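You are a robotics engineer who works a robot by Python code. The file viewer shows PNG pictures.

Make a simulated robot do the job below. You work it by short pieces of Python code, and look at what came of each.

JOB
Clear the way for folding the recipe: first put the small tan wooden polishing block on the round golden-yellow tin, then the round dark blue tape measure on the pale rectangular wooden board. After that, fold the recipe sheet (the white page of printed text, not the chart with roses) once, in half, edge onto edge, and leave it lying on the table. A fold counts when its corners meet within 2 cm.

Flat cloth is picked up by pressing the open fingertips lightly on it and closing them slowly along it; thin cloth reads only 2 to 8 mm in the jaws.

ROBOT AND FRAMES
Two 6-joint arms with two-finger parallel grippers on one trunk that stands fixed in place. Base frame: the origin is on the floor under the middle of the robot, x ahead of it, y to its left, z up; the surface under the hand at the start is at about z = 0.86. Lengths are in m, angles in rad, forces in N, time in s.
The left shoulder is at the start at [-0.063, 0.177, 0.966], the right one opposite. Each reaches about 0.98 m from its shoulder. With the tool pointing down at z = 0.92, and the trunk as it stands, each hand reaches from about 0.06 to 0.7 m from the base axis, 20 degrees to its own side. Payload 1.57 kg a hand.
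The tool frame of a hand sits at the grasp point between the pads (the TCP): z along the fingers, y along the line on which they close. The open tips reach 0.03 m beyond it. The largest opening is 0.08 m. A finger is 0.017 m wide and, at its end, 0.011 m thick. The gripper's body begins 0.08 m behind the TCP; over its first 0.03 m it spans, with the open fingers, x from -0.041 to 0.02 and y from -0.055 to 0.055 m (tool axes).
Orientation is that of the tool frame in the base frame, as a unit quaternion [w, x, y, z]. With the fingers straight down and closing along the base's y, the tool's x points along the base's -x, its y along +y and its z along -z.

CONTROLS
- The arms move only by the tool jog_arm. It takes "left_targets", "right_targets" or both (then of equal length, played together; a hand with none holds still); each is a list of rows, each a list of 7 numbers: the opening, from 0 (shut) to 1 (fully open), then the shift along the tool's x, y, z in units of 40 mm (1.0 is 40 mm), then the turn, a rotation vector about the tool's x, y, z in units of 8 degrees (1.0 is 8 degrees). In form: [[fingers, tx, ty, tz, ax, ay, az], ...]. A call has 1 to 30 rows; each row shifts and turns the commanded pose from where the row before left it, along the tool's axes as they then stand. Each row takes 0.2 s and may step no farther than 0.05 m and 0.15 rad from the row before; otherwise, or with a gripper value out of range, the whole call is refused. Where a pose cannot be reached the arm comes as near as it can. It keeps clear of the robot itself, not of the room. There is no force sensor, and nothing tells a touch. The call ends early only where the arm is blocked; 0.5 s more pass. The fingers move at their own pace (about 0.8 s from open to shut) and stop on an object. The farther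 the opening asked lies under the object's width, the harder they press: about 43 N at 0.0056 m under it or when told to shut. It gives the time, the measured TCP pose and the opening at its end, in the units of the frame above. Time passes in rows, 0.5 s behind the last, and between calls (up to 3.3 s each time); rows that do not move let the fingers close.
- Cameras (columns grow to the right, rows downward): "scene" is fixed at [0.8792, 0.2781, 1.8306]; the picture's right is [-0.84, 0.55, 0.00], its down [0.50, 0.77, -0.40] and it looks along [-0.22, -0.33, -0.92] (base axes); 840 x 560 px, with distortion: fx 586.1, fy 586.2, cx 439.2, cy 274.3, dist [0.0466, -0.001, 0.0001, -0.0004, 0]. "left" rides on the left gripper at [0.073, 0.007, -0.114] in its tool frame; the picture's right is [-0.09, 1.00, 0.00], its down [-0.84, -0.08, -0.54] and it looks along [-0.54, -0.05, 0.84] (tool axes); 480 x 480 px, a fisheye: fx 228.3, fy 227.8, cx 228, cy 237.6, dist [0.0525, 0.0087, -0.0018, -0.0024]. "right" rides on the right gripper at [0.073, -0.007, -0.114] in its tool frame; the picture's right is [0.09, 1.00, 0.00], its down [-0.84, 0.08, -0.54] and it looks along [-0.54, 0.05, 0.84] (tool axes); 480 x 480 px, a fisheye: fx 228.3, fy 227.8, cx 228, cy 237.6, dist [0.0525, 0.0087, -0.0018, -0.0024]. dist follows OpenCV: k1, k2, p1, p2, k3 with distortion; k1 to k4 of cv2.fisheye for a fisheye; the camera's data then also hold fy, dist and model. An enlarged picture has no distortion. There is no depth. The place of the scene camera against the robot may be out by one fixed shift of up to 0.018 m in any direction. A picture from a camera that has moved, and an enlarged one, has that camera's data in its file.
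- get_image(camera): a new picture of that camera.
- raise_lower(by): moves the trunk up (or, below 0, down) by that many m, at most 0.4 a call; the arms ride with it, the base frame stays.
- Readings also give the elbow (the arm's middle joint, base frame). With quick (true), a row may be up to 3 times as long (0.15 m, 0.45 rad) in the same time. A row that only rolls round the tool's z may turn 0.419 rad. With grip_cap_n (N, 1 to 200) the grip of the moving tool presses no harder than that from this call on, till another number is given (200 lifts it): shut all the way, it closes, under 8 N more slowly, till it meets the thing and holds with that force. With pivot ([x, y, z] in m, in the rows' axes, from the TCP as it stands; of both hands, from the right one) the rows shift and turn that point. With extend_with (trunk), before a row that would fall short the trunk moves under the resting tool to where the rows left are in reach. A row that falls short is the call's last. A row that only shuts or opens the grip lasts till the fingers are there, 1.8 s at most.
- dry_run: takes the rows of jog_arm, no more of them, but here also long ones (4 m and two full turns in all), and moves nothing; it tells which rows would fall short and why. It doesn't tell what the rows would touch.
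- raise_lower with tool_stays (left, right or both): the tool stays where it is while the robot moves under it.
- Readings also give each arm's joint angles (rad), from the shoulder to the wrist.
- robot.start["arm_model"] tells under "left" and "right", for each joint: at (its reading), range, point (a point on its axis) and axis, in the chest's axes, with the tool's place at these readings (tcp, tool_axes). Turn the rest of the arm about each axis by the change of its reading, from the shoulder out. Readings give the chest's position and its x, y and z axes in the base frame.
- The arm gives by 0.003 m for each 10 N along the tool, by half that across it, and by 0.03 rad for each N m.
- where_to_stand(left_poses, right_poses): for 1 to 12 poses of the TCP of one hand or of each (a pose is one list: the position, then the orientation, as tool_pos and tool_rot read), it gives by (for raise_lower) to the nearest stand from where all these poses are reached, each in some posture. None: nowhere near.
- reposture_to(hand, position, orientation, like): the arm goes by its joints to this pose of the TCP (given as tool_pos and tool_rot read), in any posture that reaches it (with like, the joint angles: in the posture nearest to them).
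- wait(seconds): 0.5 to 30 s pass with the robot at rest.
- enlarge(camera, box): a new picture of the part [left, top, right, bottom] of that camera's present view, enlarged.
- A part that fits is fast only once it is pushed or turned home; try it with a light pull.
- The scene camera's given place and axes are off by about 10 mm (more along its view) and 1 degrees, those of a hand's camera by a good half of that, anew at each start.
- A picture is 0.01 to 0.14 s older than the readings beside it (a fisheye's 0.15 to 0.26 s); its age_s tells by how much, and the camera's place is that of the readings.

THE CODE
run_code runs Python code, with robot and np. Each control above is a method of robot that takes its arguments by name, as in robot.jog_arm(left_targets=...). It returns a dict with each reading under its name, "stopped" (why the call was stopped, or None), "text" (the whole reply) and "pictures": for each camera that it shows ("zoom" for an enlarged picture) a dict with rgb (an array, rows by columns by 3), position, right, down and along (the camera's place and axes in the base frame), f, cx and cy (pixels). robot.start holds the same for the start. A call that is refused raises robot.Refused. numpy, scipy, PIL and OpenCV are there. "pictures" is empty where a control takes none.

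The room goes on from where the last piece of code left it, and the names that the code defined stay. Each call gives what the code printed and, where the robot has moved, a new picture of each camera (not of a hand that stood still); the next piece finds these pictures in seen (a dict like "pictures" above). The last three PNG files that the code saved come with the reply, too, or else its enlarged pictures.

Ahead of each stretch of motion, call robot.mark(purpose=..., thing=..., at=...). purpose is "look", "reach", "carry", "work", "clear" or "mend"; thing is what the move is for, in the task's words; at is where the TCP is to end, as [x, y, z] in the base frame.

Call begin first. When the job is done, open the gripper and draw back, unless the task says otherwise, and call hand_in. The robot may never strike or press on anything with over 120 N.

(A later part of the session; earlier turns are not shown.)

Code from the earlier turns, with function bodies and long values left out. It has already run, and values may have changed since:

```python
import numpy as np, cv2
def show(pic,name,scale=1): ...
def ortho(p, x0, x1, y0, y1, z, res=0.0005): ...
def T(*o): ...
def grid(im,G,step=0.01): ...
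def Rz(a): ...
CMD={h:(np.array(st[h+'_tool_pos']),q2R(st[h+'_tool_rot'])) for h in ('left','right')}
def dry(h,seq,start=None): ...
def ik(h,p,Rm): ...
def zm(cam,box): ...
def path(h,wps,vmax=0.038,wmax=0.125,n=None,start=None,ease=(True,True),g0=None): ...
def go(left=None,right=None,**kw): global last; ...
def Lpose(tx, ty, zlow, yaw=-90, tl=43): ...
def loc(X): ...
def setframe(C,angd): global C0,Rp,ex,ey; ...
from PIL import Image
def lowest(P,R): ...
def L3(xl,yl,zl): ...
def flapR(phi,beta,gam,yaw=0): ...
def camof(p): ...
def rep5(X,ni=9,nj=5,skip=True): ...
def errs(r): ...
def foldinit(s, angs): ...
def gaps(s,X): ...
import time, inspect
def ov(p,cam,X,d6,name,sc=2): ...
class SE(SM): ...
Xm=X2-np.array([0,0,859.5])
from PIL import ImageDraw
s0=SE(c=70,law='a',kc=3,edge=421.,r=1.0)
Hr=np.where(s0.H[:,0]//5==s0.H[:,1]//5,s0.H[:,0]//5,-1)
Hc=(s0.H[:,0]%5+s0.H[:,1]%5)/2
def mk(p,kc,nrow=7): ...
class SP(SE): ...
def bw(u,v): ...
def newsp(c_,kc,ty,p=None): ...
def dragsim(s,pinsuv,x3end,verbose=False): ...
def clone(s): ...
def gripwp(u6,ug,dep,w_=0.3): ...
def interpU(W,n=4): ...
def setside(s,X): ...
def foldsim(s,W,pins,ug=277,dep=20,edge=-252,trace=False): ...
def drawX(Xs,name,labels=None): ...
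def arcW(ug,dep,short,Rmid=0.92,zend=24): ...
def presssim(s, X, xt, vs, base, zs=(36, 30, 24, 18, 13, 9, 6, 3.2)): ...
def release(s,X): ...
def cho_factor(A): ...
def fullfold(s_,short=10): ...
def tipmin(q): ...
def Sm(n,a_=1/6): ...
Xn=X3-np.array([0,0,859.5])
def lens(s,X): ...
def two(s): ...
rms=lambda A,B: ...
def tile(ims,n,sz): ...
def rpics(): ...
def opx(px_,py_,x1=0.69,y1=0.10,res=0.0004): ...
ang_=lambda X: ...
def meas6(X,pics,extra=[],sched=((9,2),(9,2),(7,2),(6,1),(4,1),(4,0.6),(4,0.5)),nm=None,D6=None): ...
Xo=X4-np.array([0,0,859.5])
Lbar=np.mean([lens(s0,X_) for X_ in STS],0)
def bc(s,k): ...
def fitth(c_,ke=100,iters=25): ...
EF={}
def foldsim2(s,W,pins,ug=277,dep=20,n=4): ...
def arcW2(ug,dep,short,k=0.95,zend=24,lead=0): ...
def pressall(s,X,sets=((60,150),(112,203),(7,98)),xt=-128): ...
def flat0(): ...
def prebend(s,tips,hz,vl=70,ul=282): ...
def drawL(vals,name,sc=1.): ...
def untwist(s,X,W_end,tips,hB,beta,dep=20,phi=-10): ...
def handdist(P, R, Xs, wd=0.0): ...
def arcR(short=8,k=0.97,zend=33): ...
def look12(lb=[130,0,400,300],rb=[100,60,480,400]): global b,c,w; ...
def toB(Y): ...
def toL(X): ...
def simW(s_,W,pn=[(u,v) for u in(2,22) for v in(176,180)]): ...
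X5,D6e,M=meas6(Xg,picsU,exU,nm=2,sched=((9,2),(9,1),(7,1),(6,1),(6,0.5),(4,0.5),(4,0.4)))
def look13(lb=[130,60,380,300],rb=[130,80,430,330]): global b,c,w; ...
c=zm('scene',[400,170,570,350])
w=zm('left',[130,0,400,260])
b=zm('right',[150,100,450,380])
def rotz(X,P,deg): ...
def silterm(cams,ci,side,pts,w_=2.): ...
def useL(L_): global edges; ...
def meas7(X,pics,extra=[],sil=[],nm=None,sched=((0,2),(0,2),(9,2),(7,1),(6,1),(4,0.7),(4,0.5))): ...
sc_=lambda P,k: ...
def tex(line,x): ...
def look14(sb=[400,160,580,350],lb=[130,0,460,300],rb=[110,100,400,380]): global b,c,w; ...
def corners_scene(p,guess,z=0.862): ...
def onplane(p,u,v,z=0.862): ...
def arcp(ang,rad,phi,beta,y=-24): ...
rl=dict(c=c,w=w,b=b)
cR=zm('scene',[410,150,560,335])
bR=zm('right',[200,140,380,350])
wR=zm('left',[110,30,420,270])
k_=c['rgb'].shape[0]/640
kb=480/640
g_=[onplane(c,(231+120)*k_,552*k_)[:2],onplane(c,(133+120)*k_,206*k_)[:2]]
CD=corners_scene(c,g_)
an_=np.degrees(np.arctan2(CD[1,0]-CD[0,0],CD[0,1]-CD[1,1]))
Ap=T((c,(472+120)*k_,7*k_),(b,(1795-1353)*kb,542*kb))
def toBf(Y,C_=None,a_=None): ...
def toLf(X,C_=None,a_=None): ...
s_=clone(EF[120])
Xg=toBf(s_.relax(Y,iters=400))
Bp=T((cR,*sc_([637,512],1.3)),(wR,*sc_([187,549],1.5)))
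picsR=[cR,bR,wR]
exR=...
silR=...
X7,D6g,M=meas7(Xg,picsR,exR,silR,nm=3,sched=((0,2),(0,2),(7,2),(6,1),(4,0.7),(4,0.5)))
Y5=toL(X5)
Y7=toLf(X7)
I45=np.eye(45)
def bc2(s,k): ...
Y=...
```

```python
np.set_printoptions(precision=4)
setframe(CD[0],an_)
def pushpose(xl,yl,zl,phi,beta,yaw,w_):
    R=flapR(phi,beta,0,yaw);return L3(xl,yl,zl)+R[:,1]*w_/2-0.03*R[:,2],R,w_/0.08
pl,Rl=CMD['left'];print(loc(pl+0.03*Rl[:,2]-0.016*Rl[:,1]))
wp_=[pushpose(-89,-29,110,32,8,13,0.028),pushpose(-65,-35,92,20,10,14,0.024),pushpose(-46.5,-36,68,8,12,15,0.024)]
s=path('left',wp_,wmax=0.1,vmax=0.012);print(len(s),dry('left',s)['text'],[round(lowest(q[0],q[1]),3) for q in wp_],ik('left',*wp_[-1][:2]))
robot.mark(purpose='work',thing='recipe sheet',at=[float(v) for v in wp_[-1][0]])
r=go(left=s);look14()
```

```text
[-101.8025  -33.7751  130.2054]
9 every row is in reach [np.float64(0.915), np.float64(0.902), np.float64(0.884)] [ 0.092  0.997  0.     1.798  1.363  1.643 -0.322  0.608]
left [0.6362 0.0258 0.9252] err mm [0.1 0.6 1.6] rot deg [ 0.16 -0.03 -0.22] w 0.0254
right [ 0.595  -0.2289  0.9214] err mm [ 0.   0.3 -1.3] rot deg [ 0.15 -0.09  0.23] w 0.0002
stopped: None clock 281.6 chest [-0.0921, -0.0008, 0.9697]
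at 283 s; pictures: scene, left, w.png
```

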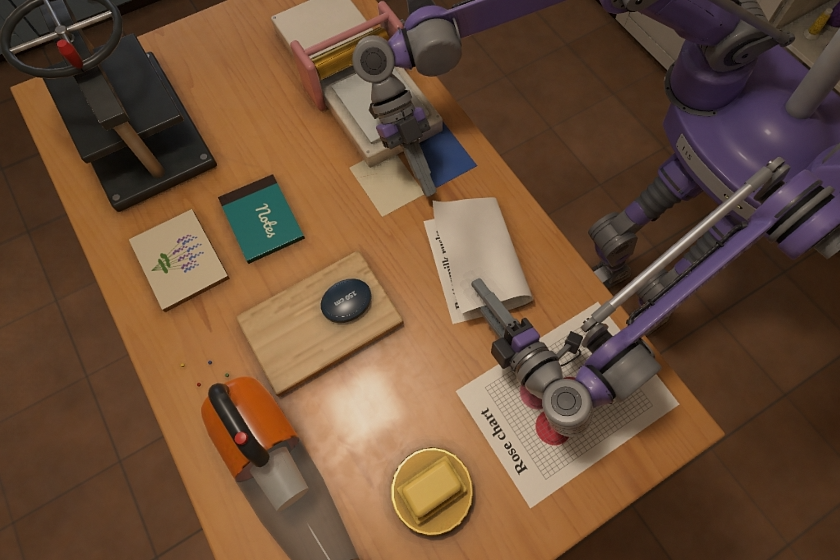

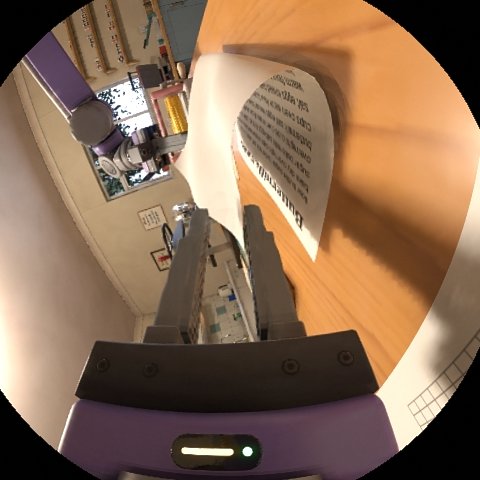

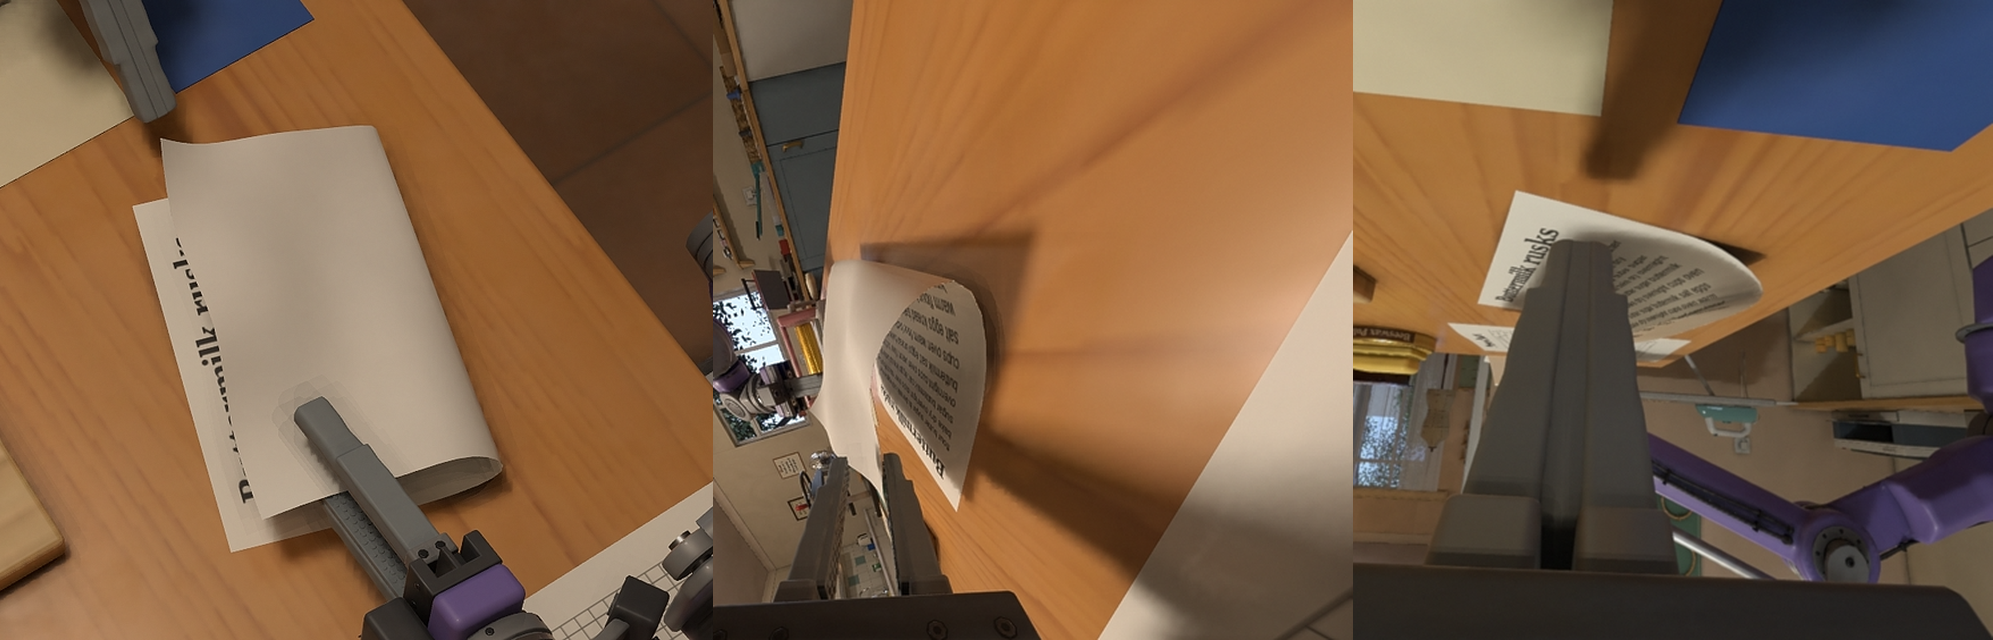

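```python
wp_=[pushpose(-44,-28,58,2,15,15,0.026),pushpose(-43,-8,52,-2,17,15,0.028),pushpose(-48,22,54,-2,18,15,0.028)]
s=path('left',wp_,wmax=0.1,vmax=0.011);print(len(s),dry('left',s)['text'],[round(float(lowest(q[0],q[1])),3) for q in wp_],[round(float(tipmin(q)),3) for q in wp_])
assert min(lowest(q[0],q[1]) for q in s)>0.868
robot.mark(purpose='clear',thing='recipe sheet',at=[float(v) for v in wp_[-1][0]])
r=go(left=s);look14(sb=[400,175,570,345],lb=[140,30,380,290],rb=[130,130,360,300])
```

```text
9 every row is in reach [0.881, 0.878, 0.882] [0.883, 0.875, 0.878]
left [0.6525 0.0836 0.9128] err mm [1.2 1.6 1.8] rot deg [ 0.03 -0.13  0.08] w 0.0277
right [ 0.5951 -0.2288  0.9214] err mm [ 0.1  0.4 -1.3] rot deg [ 0.15 -0.09  0.23] w 0.0002
stopped: None clock 285.1 chest [-0.092, -0.0007, 0.9697]
at 285 s; pictures: scene, left, w.png
```

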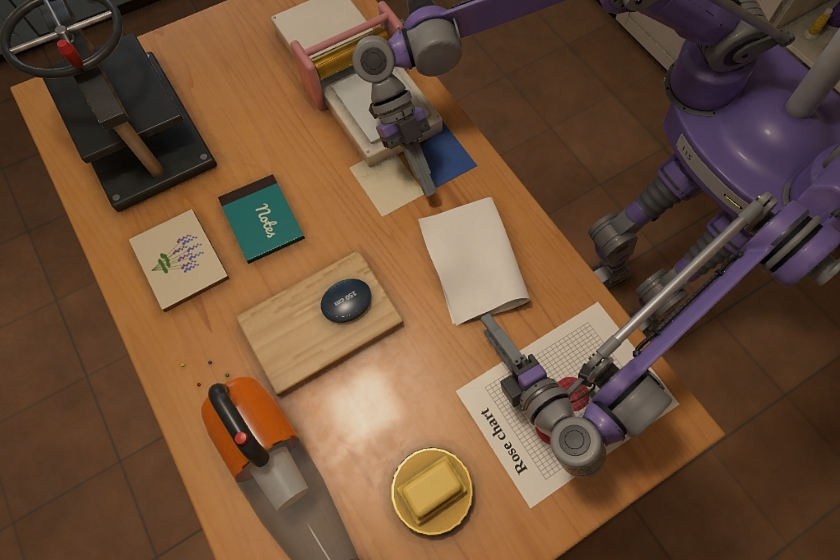

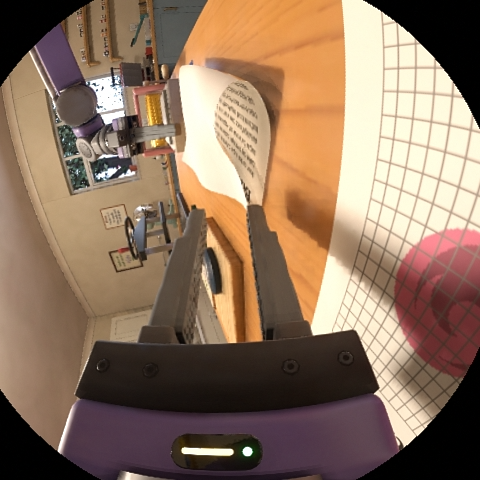

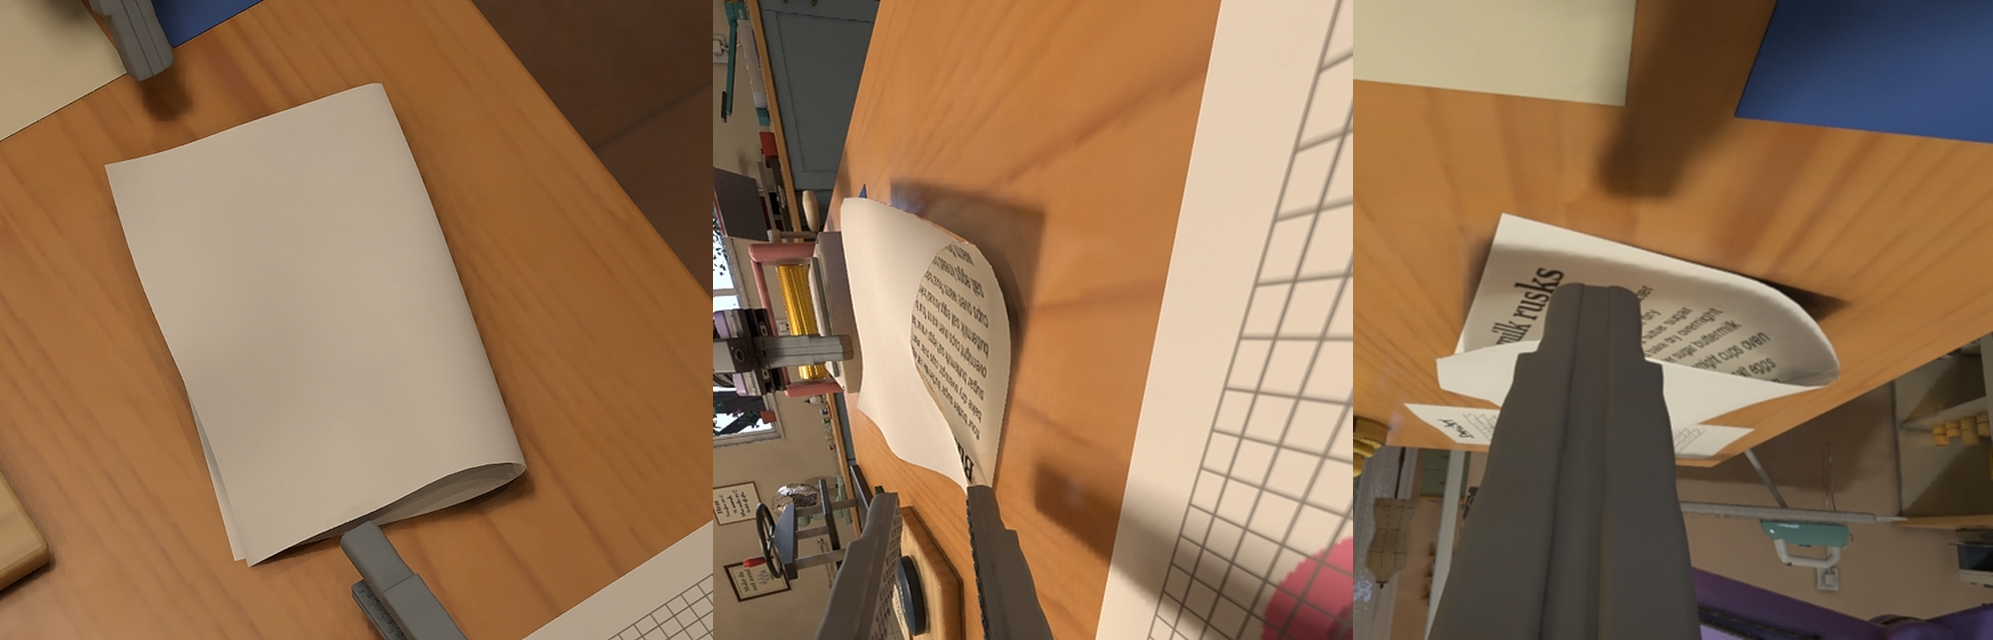

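```python
f0=dict(c=c,w=w,b=b)
cF=zm('scene',[410,190,545,335]);bF=zm('right',[140,155,340,265]);wF=zm('left',[160,50,300,230]);f0.update(c1=cF,b1=bF,w1=wF)
show(cF,'c1.png',1.3);show(bF,'b1.png',2);show(wF,'w1.png',2)
```

```text
at 285 s; pictures: c1.png, b1.png, w1.png
```

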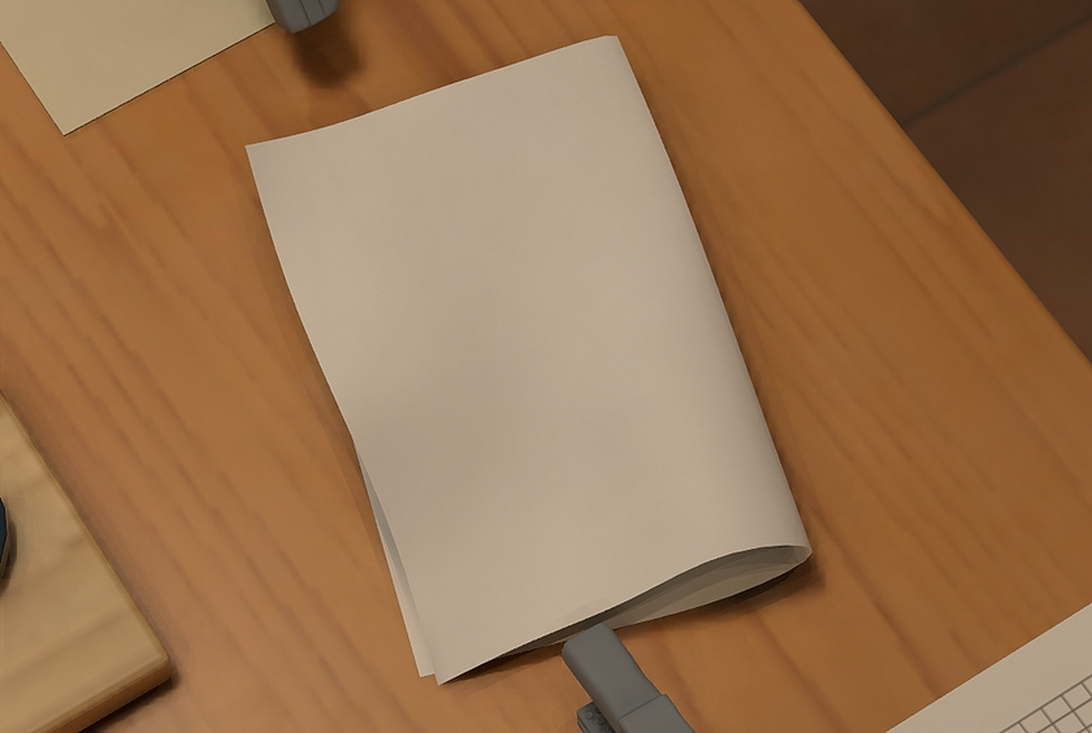

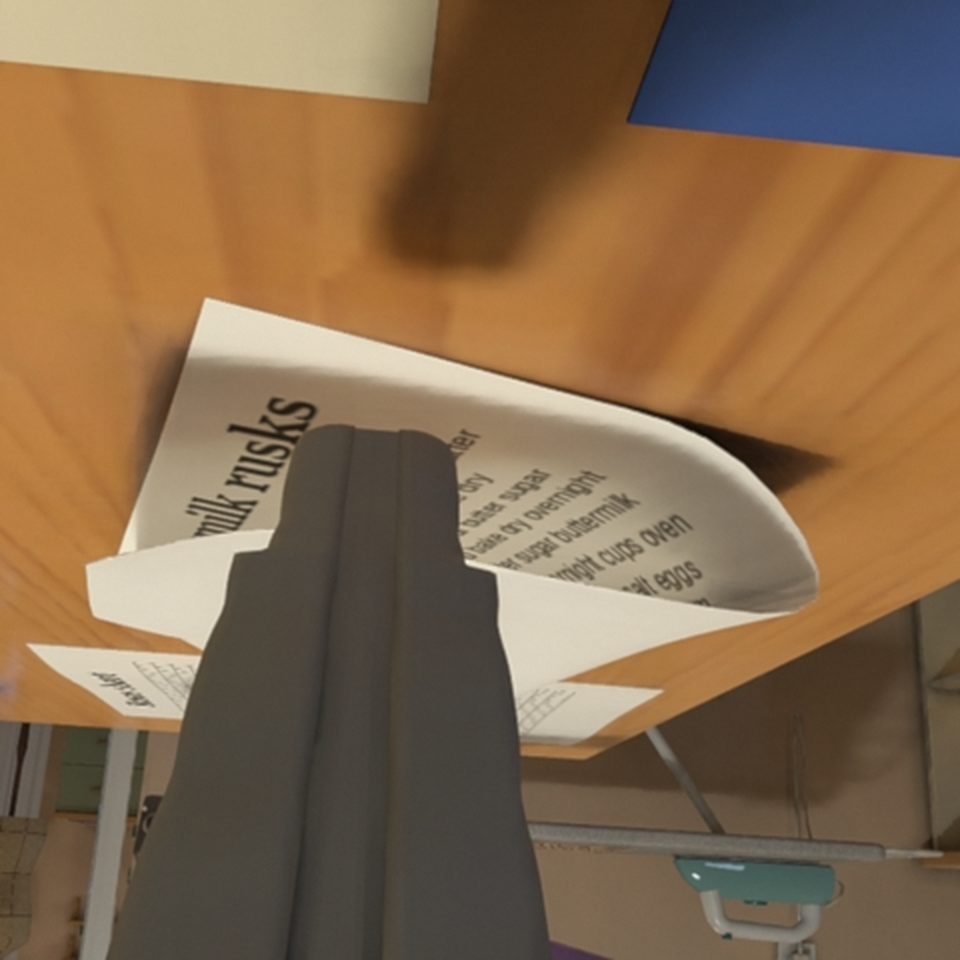

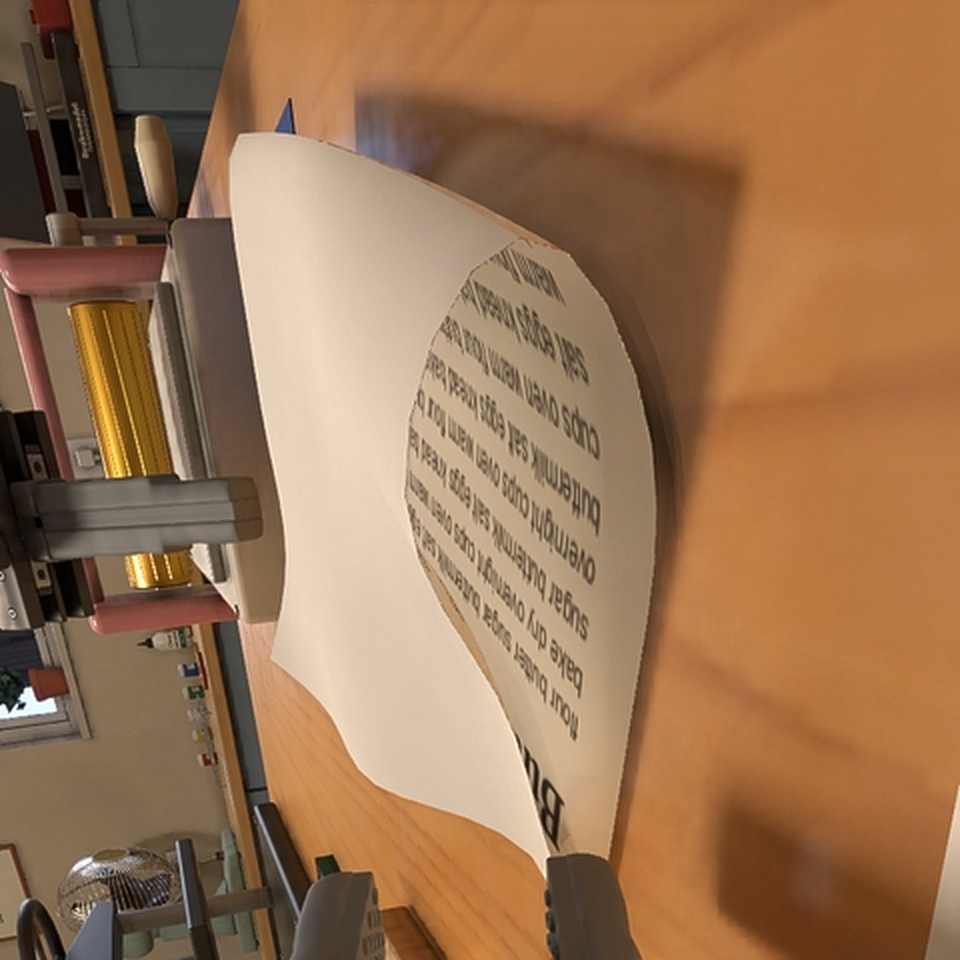

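```python
np.set_printoptions(precision=4)
print('A',T((cF,*sc_([246,146],1.3)),(bF,*sc_([85,565],2)),(wF,*sc_([272,657],2))))
print('D',onplane(bF,*sc_([206,297],2),0.861),'C',onplane(cF,*sc_([419,676],1.3),0.861),'B',onplane(cF,*sc_([439,685],1.3),0.873))
s_=clone(EF[70]);s_.ty=3.;s_.edge=-1e9;s_.th0[Hr==4]=np.radians(110);Y=foldinit(s_,{2:10,3:40,4:110,5:30});setside(s_,Y);s_.selfc=True
A_=T((cF,*sc_([246,146],1.3)),(bF,*sc_([85,565],2)),(wF,*sc_([272,657],2)))[0]
s_.wp=[(I45[0],np.array([0,0,2.]),np.full(3,1.)),(I45[4],np.array([0,-210,1.]),np.full(3,1.)),(I45[44],toLf(A_*1000),np.full(3,1.)),(I45[40],toLf(onplane(cF,*sc_([439,685],1.3),0.873)*1000),np.full(3,1.))]
Xg=toBf(s_.relax(Y,iters=400))
picsG=[cF,bF,wF];useL(Lbar)
exG=[(0,np.array([[297,210.],[0,0.],[297,0.]]),sc_([[246,146],[419,676],[439,685]],1.3),2.),(1,np.array([[297,210.],[0,210.]]),sc_([[85,565],[206,297]],2),1.),(2,np.array([[297,210.]]),sc_([[272,657]],2),1.)]
silG=[(0,'R',sc_([[300,134],[380,107],[470,78],[560,48],[605,36]],1.3),1.),(0,'N',sc_([[270,235],[300,315],[352,430],[385,515],[410,590]],1.3),1.),(0,'L',sc_([[500,655],[600,612],[680,575],[740,552],[800,546],[810,552],[770,580],[700,606],[640,621]],1.3),0.7),
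      (1,'R',sc_([[400,346],[560,390],[680,423],[760,485],[810,555],[817,595],[790,612],[700,603],[560,578],[470,562],[260,530],[180,541]],2),1.),
      (2,'L',sc_([[612,850],[636,720],[655,550],[651,440],[630,350],[575,265],[520,240],[470,275],[425,370],[405,480],[420,560],[470,650],[515,745],[543,840]],2),1.),(2,'N',sc_([[325,708],[365,775],[430,803],[500,830]],2),1.),(2,'R',sc_([[232,200],[250,330],[275,480],[285,580]],2),0.7)]
X8,D6h,M=meas7(Xg,picsG,exG,silG,sched=((0,2),(0,2),(0,1),(0,1)));useL(None)
Y8=toLf(X8);print(Y8[:,2].reshape(9,5).round(0));print(Y8.reshape(9,5,3)[:,[0,2,4]].reshape(9,9).round(0));print(ang_(X8));print('B-C',(Y8[40]-Y8[0]).round(0),'A-D',(Y8[44]-Y8[4]).round(0))
ov(bF,camof(bF),X8,D6h[1],'o2.png',1.3);ov(wF,camof(wF),X8,D6h[2],'o3.png',1.3)
```

```text
A (array([ 0.6435, -0.1724,  0.9048]), [0.0003, 0.001, 0.001])
D [ 0.6271 -0.1851  0.861 ] C [0.689  0.0131 0.861 ] B [0.6875 0.0227 0.873 ]
[] [ 0.   0.   0.   0.4  0.4  0.3  0.6  0.8  0.1  0.   1.   0.  12.8  0.4]
[[ 3.  1.  1.  1.  1.]
 [ 1.  1.  1.  1.  1.]
 [ 2.  2.  1.  1.  2.]
 [ 5.  6.  5.  5.  6.]
 [29. 27. 28. 31. 36.]
 [47. 44. 37. 28. 37.]
 [29. 26. 31. 30. 37.]
 [19. 13. 37. 34. 34.]
 [ 4.  3. 35. 32. 46.]]
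[[   0.    0.    3.    0. -104.    1.    0. -209.    1.]
 [ -36.   -0.    1.  -36. -104.    1.  -37. -209.    1.]
 [ -74.   -0.    2.  -73. -104.    1.  -73. -209.    2.]
 [-111.   -0.    5. -110. -104.    5. -110. -209.    6.]
 [-139.   -0.   29. -139. -104.   28. -132. -208.   36.]
 [-107.   -2.   47. -105. -103.   37.  -95. -205.   37.]
 [ -75.    0.   29.  -68.  -99.   31.  -58. -202.   37.]
 [ -40.    2.   19.  -32.  -93.   37.  -21. -198.   34.]
 [  -5.    5.    4.    4.  -89.   35.   13. -191.   46.]]
 v1[ 1  0 -1  0] v2[5 7 7 5] v3[34 30 32 36] v4[114 113 122 130] v5[57 45  5 -1] v6[-13  12  -7  -6] v7[ 3 25 11 -2] other 40
B-C [-6.  5.  0.] A-D [12. 17. 45.]
at 285 s; pictures: o2.png, o3.png
```

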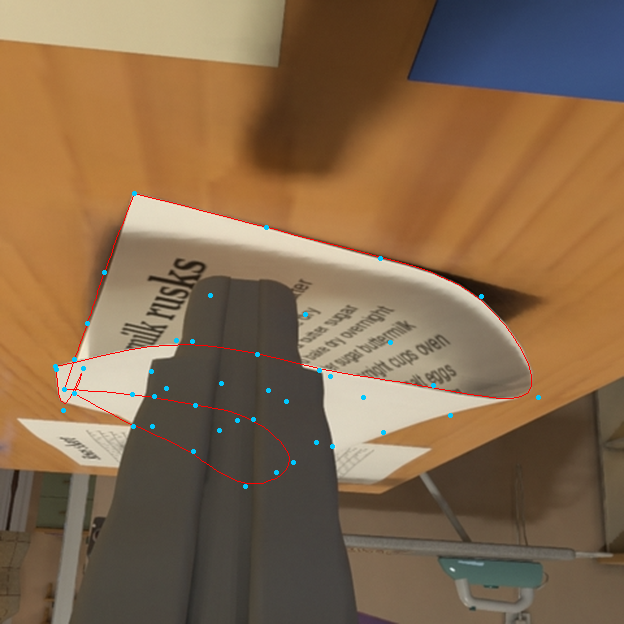

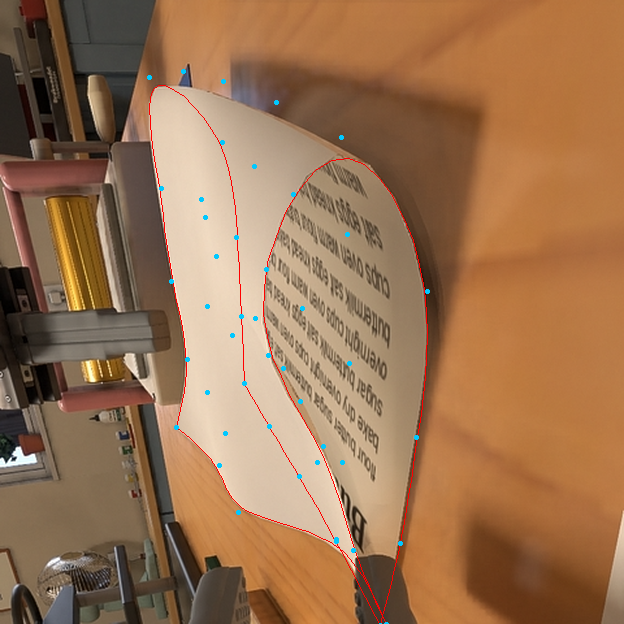

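```python
np.set_printoptions(precision=1)
ST=[Xm,Xn,Xo,Y7,Y8]
def bcall(s,k):
    s.up=[];s.selfc=False;s.ref=None
    if k<3: s.edge=421.;bc(s,k);return
    s.edge=-1e9;s.pins={}
    if k==3: s.wp=[(I45[i],Y7[i],np.array([0.02,0.02,0])) for i in (0,4,15)]+[(bw(280,20),bw(280,20)@Y7,np.array([0.02,0.0,0.02]))]
    else: s.wp=[(I45[i],Y8[i],np.array([0.002,0.002,0])) for i in (0,4)];s.selfc=True;setside(s,Y8)
def mkS(c_,th0,ke=30,L_=None):
    s=SP(c=c_,law='a',kc=ke,ke=ke,r=1.0);s.ty=3.;s.L=(Lbar if L_ is None else L_).copy();s.th0=np.radians(th0);return s
def sens(s,X):
    # d X / d th0 and d X / d c from the numerical Hessian
    n=135;H=np.zeros((n,n));G0=s.ev(X)[1].ravel()
    for i in range(n): d=np.zeros(n);d[i]=1e-3;H[:,i]=(s.ev(X+d.reshape(45,3))[1].ravel()-G0)/1e-3
    H=(H+H.T)/2;ev_,V=np.linalg.eigh(H);Hi=(V/np.maximum(np.abs(ev_),2e-5))@V.T
    th,g=s.ang(X);J=np.zeros((84,45,3));J[np.arange(84)[:,None],s.H]=g;J=J.reshape(84,-1);kk=s.c**3/(297*210)*s.w
    return np.c_[Hi@(J.T*kk)*np.pi/180,-Hi@(J.T@(kk*(th-s.th0)))*3/s.c]
WT=[1/2.,1/2.,1/1.5,1/4.,1/2.5]
def gfit(c_,th0,sig,ke=30,L_=None,iters=10,ks=range(5),mu=None):
    mu=np.zeros(84) if mu is None else mu;Xs={k:ST[k].copy() for k in ks}
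    def run(c_,th0,Xs):
        s=mkS(c_,th0,ke,L_);o={}
        for k in ks: bcall(s,k);o[k]=s.relax(Xs[k],iters=150)
        return s,o,np.concatenate([((o[k]-ST[k])*WT[k]*[0.5,0.5,1]).ravel() for k in ks]+[(th0-mu)/sig])
    s,Xs,r=run(c_,th0,Xs);lam=1e-3
    for it in range(iters):
        J=[]
        for k in ks: bcall(s,k);J.append(sens(s,Xs[k])*WT[k]*np.tile([0.5,0.5,1],45)[:,None])
        J=np.vstack(J+[np.c_[np.diag(1/sig),np.zeros(84)]])
        for tr in range(6):
            d=-np.linalg.solve(J.T@J+lam*np.eye(85),J.T@r);s2,X2_,r2=run(c_+d[-1],th0+d[:-1],Xs)
            if r2@r2<r@r: c_,th0,s,Xs,r=c_+d[-1],th0+d[:-1],s2,X2_,r2;lam/=4;break
            lam=lam*6+1e-3
    return c_,th0,Xs,r@r
def rowset(d):
    t=np.zeros(84)
    for r_,v in d.items(): k=np.where(Hr==r_)[0];t[k[np.argsort(Hc[k])]]=v
    return t
def drawH(th,name):
    fig=Image.new('RGB',(560,760),'white');dr=ImageDraw.Draw(fig)
    for h_,t_ in zip(s0.H,th):
        a_,b_=s0.U[h_[0]][::-1]*2.4+20,s0.U[h_[1]][::-1]*2.4+20
        dr.line([tuple(a_),tuple(b_)],fill=(0,0,255) if t_>0 else (255,0,0),width=int(abs(t_)/5)+1);dr.text(tuple((a_+b_)/2+5),'%d'%t_,fill='black')
    return np.array(fig)
t0=time.time();ims=[];GF={}
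for nm,sg in (('rows',3.),('all',15.)):
    sig=np.where((Hr==4)|(Hr==5),100.,sg)
    c_,th,Xs,cost=gfit(80,rowset({4:65,5:[50,50,0,0]}),sig,iters=10);GF[nm]=(c_,th,Xs)
    print(nm,'c %.0f cost %.0f'%(c_,cost),[round(float(np.sqrt(((Xs[k]-ST[k])**2).sum(1).mean())),1) for k in Xs],gaps(s0,Xs[4])[:70],round(time.time()-t0));ims.append(drawH(th,''))
show(np.hstack(ims),'h.png')
```

```text
Traceback (most recent call last):
  File "code317", line 49, in <module>
    print(nm,'c %.0f cost %.0f'%(c_,cost),[round(float(np.sqrt(((Xs[k]-ST[k])**2).sum(1).mean())),1) for k in Xs],gaps(s0,Xs[4])[:70],round(time.time()-t0));ims.append(drawH(th,''))
                                                                                                                  ~~~~^^^^^^^^^^
  File "code244", line 89, in gaps
    return 'B-C %s %.0f A-D %s %.0f zC,D %s apex %s top %s E %.2f it %d'%(b_.round(0),np.linalg.norm(b_),a_.round(0),np.linalg.norm(a_),Y[0,[0,-1],2].round(0),Y[mid,[0,-1],2].round(0),Y[:,[0,-1],2].max(0).round(0),s.En,s.it)
                                                                                                                                                                                                                      ^^^^
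AttributeError: 'SE' object has no attribute 'En'. Did you mean: 'E'?
at 285 s; pictures: none, as the robot has not moved
```

```python
s0.En=0;s0.it=0
t0=time.time();ims=[];GF={}
for nm,sg in (('rows',3.),('all',15.)):
    sig=np.where((Hr==4)|(Hr==5),100.,sg)
    c_,th,Xs,cost=gfit(80,rowset({4:65,5:[50,50,0,0]}),sig,iters=10);GF[nm]=(c_,th,Xs)
    print(nm,'c %.0f cost %.0f'%(c_,cost),[round(float(np.sqrt(((Xs[k]-ST[k])**2).sum(1).mean())),1) for k in Xs],gaps(s0,Xs[4])[:70],round(time.time()-t0));ims.append(drawH(th,''))
show(np.hstack(ims),'h.png')
```

```text
rows c 86 cost 1463 [4.3, 3.9, 4.5, 11.6, 12.1] B-C [-18.  22.  12.] 31 A-D [20. 30. 20.] 41 zC,D [1. 1.] apex [14. 48 6
all c 85 cost 1227 [4.2, 3.7, 4.1, 12.3, 11.0] B-C [-15.  18.  11.] 26 A-D [20. 29. 20.] 40 zC,D [2. 1.] apex [16. 49 14
at 285 s; pictures: h.png
```

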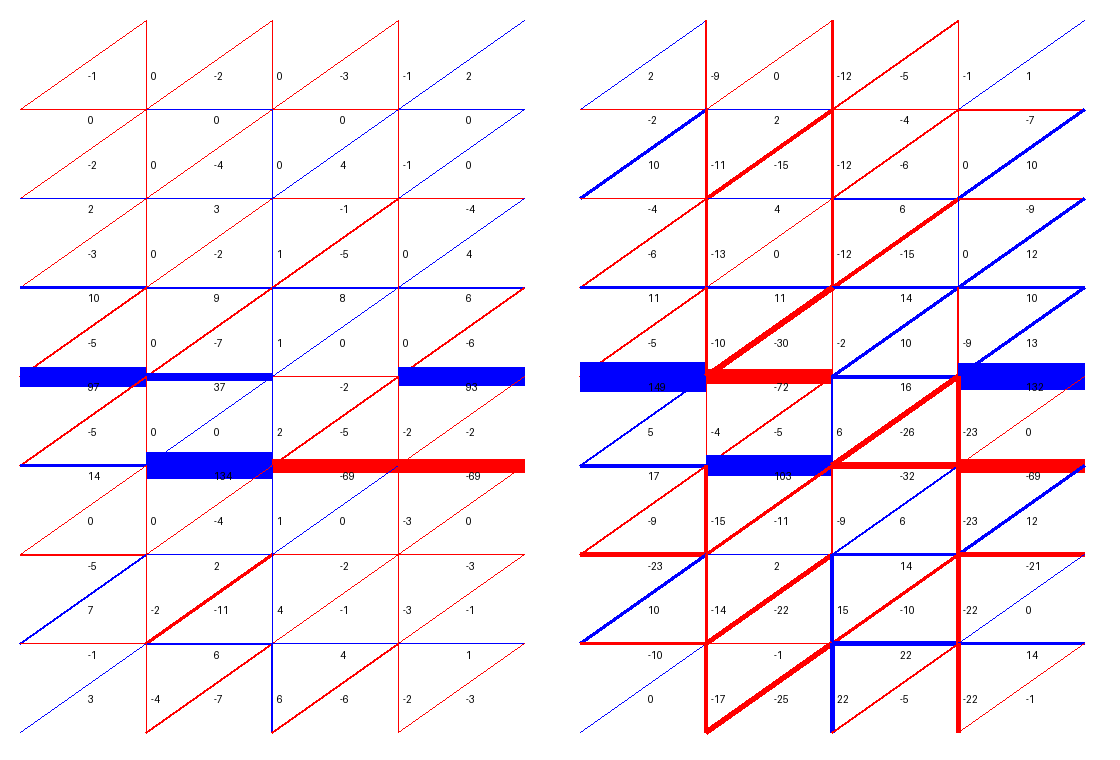

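```python
np.set_printoptions(precision=4)
def Rp(xl,yl,h,yaw=None,tl=43):
    P=L3(xl,yl,0);return (*Lpose(P[0],P[1],0.860+h/1000,(90+an_) if yaw is None else yaw,tl),0)
wp_=[Rp(-75,-225,58,82),Rp(-112,-190,56,75),Rp(-119,-185,42)]
s=path('right',wp_,vmax=0.022,ease=(True,False))+[Rp(x_,-185,h) for x_,h in ((-124,33),(-129,24),(-133,15),(-135.5,8),(-136.5,3),(-137,0),(-137,-1.5))]
print(len(s),dry('right',s)['text'],[round(float(tipmin(q)),3) for q in s])
robot.mark(purpose='work',thing='recipe sheet',at=[float(v) for v in s[-1][0]])
r=go(right=s);errs(r)
def look15(): look14(sb=[400,175,570,345],lb=[140,30,320,260],rb=[60,100,330,300])
look15()
```

```text
15 every row is in reach [0.898, 0.905, 0.913, 0.918, 0.918, 0.917, 0.916, 0.902, 0.893, 0.884, 0.875, 0.868, 0.863, 0.86, 0.859]
left [0.6522 0.0835 0.9129] err mm [0.9 1.5 1.9] rot deg [ 0.03 -0.13  0.08] w 0.0277
right [ 0.4994 -0.1335  0.8886] err mm [1.  1.4 2.4] rot deg [ 0.42 -0.08  0.07] w 0.0002
stopped: None clock 288.6 chest [-0.0922, -0.0006, 0.9698]
left [0.9 1.5 1.9] [ 0.4 -2.2  1.4] 0.0277
right [1.  1.4 2.4] [ 7.4 -1.4  1.3] 0.0002
at 289 s; pictures: scene, right, w.png
```

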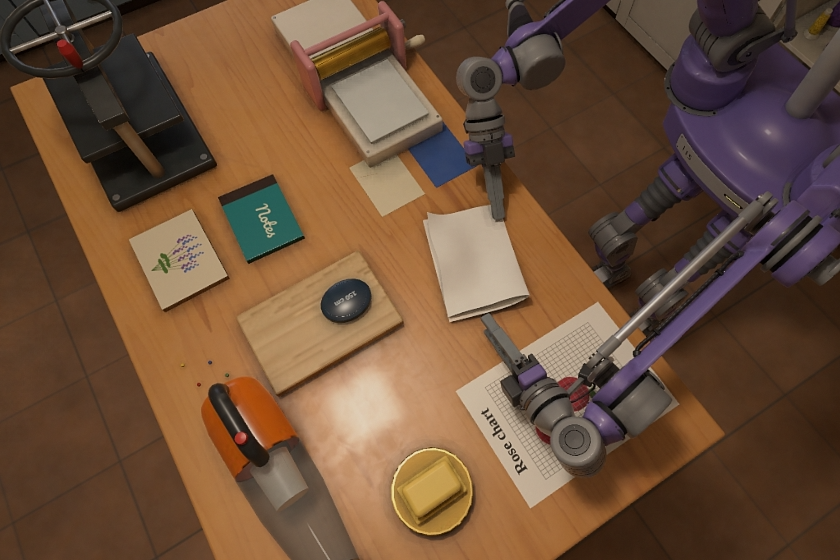

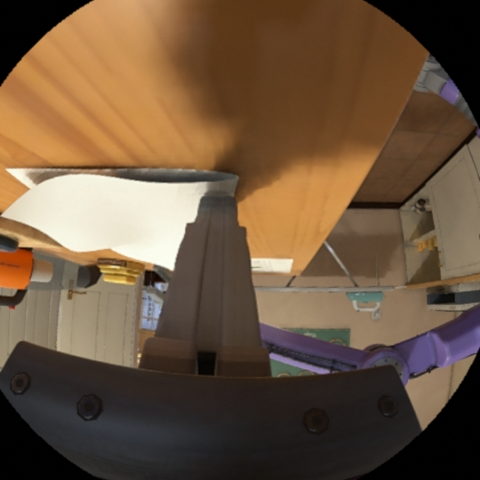

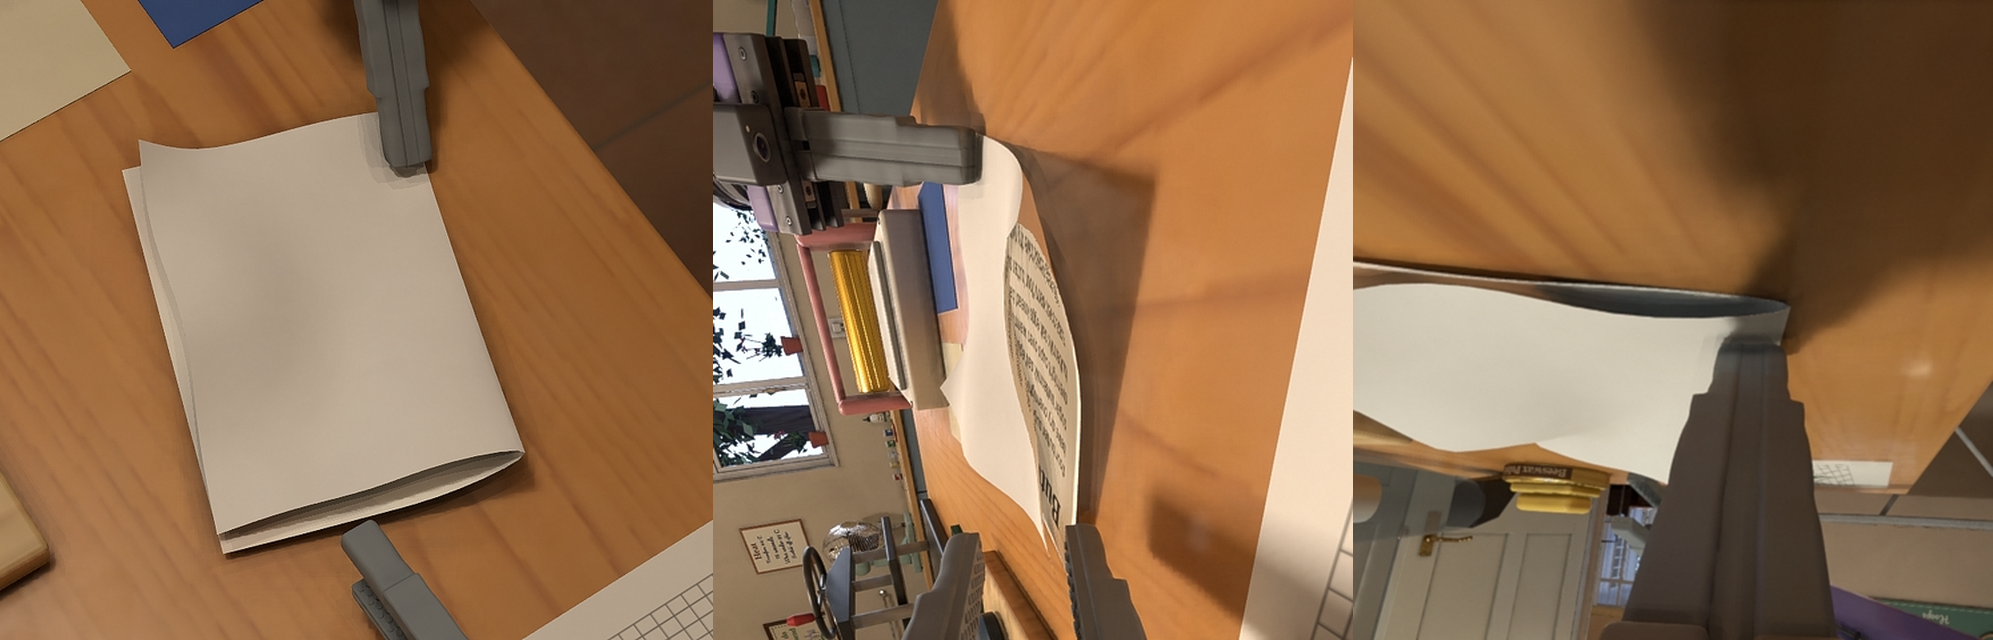

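```python
pr1=dict(c=c,w=w,b=b,bf=zm('right',[0,120,250,280]));k_=c['rgb'].shape[0]/640
print('A',T((c,(139+120)*k_,139*k_),(w,(941-713)*0.75,388*0.75)))
s=[Rp(x_,-185,h) for x_,h in ((-137,2),(-136,7),(-133.5,15),(-129,25),(-124,35),(-120,44),(-118,49),(-117.5,51))]
robot.mark(purpose='clear',thing='recipe sheet',at=[float(v) for v in s[-1][0]])
r=go(right=s);look14(sb=[400,175,570,345],lb=[140,30,320,260],rb=[20,120,300,300])
```

```text
A (array([ 0.6186, -0.1835,  0.8895]), [0.0007, 0.0007])
left [0.6524 0.0833 0.9128] err mm [1.1 1.3 1.8] rot deg [ 0.03 -0.13  0.08] w 0.0277
right [ 0.5173 -0.1398  0.9391] err mm [0.3 1.  0.4] rot deg [ 0.4  -0.05  0.01] w 0.0002
stopped: None clock 291.0 chest [-0.0921, -0.0008, 0.9697]
at 291 s; pictures: scene, right, w.png
```

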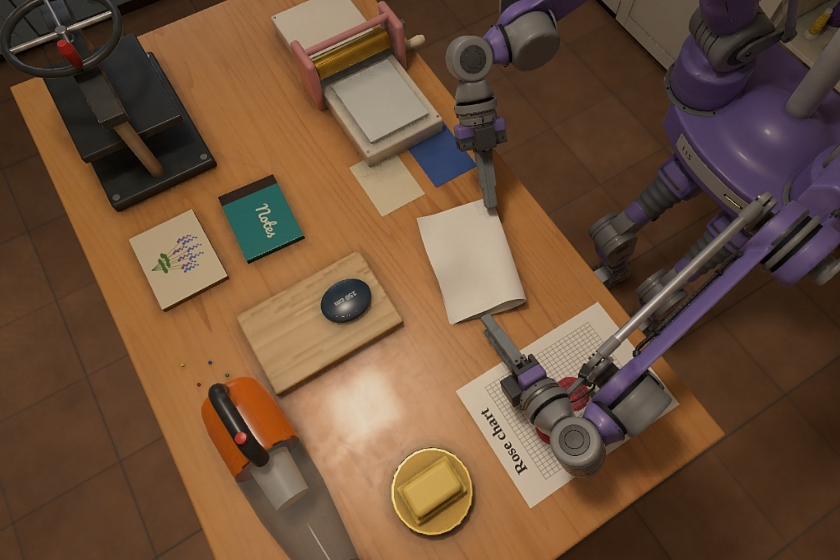

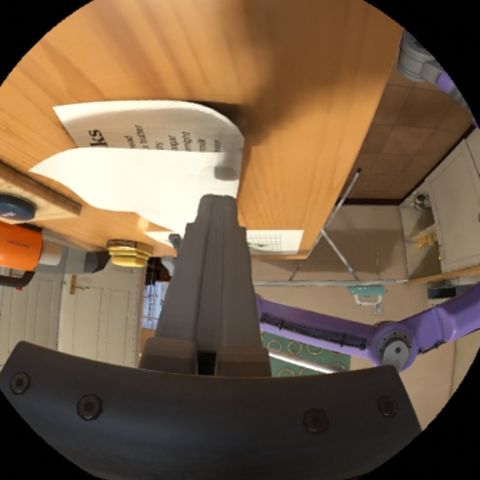

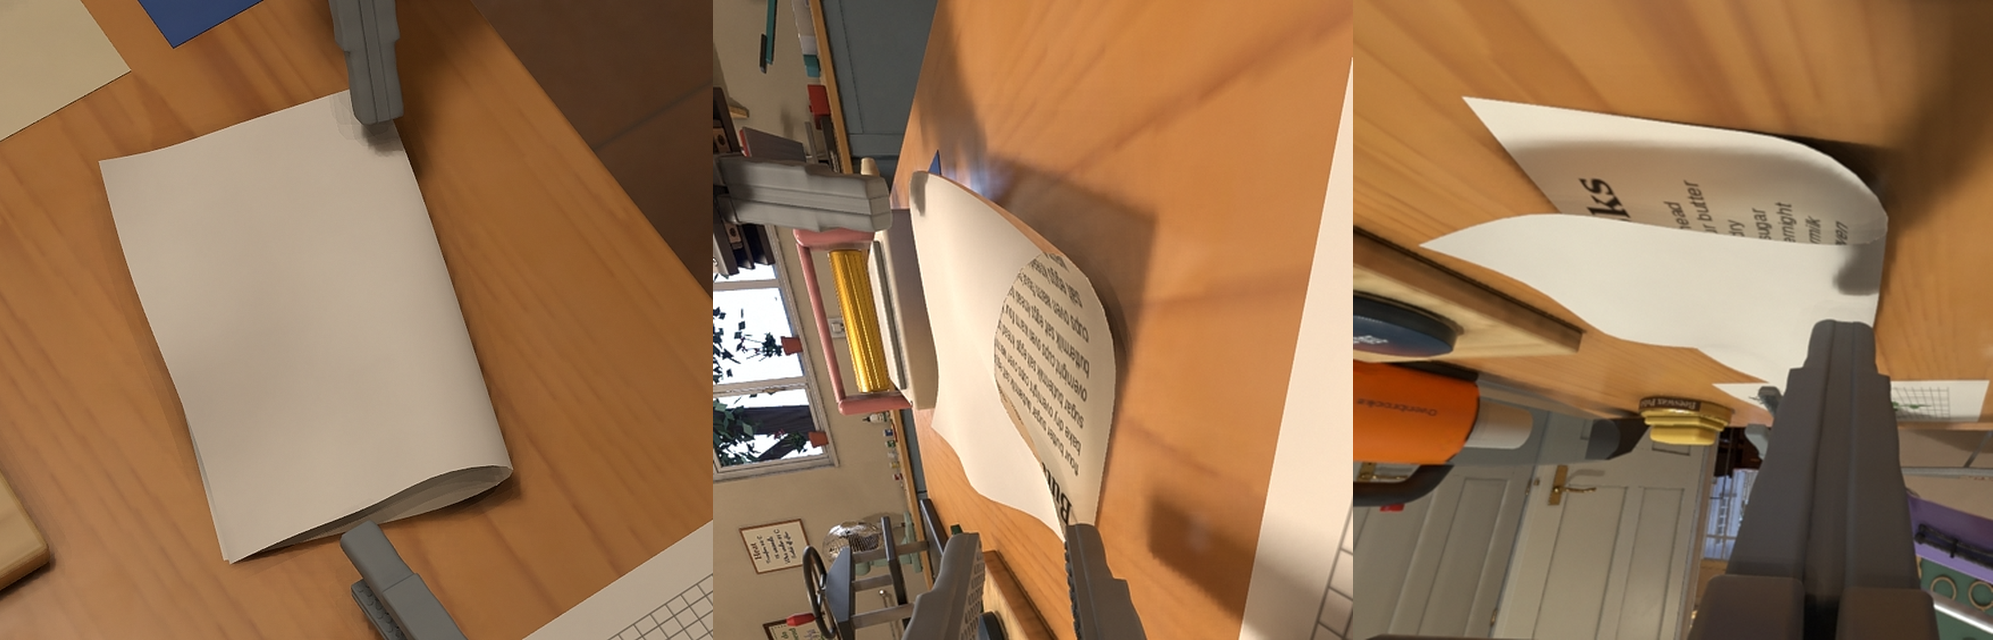

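```python
k_=c['rgb'].shape[0]/640
Cq=onplane(c,(222+120)*k_,558*k_,0.861);Dq=onplane(b,(1462-1353)*0.75,97*0.75,0.861);Aq=T((c,(99+120)*k_,161*k_),(b,(1419-1353)*0.75,246*0.75),(w,(932-713)*0.75,428*0.75));print(Cq,Dq,Aq)
CD=np.array([Cq[:2],Dq[:2]]);an_=np.degrees(np.arctan2(CD[1,0]-CD[0,0],CD[0,1]-CD[1,1]));setframe(CD[0],an_);print(an_,loc(Aq[0])-loc(Dq))
X9=toBf(Y8);ov(w,camof(w),X9,np.zeros(6),'o3.png',1.3);ov(b,camof(b),X9,np.zeros(6),'o2.png',1.3)
# the press machine's place
ps=zm('scene',[270,0,500,200]);show(grid(*ortho(ps,0.40,0.74,-0.66,-0.22,0.895,0.0005)),'pm.png')
```

```text
[0.6931 0.0094 0.861 ] [ 0.6295 -0.185   0.861 ] (array([ 0.6449, -0.1759,  0.9029]), [0.0012, 0.001, 0.0016])
-18.119913638218016 [11.8102 13.4468 41.946 ]
at 291 s; pictures: o3.png, o2.png, pm.png
```

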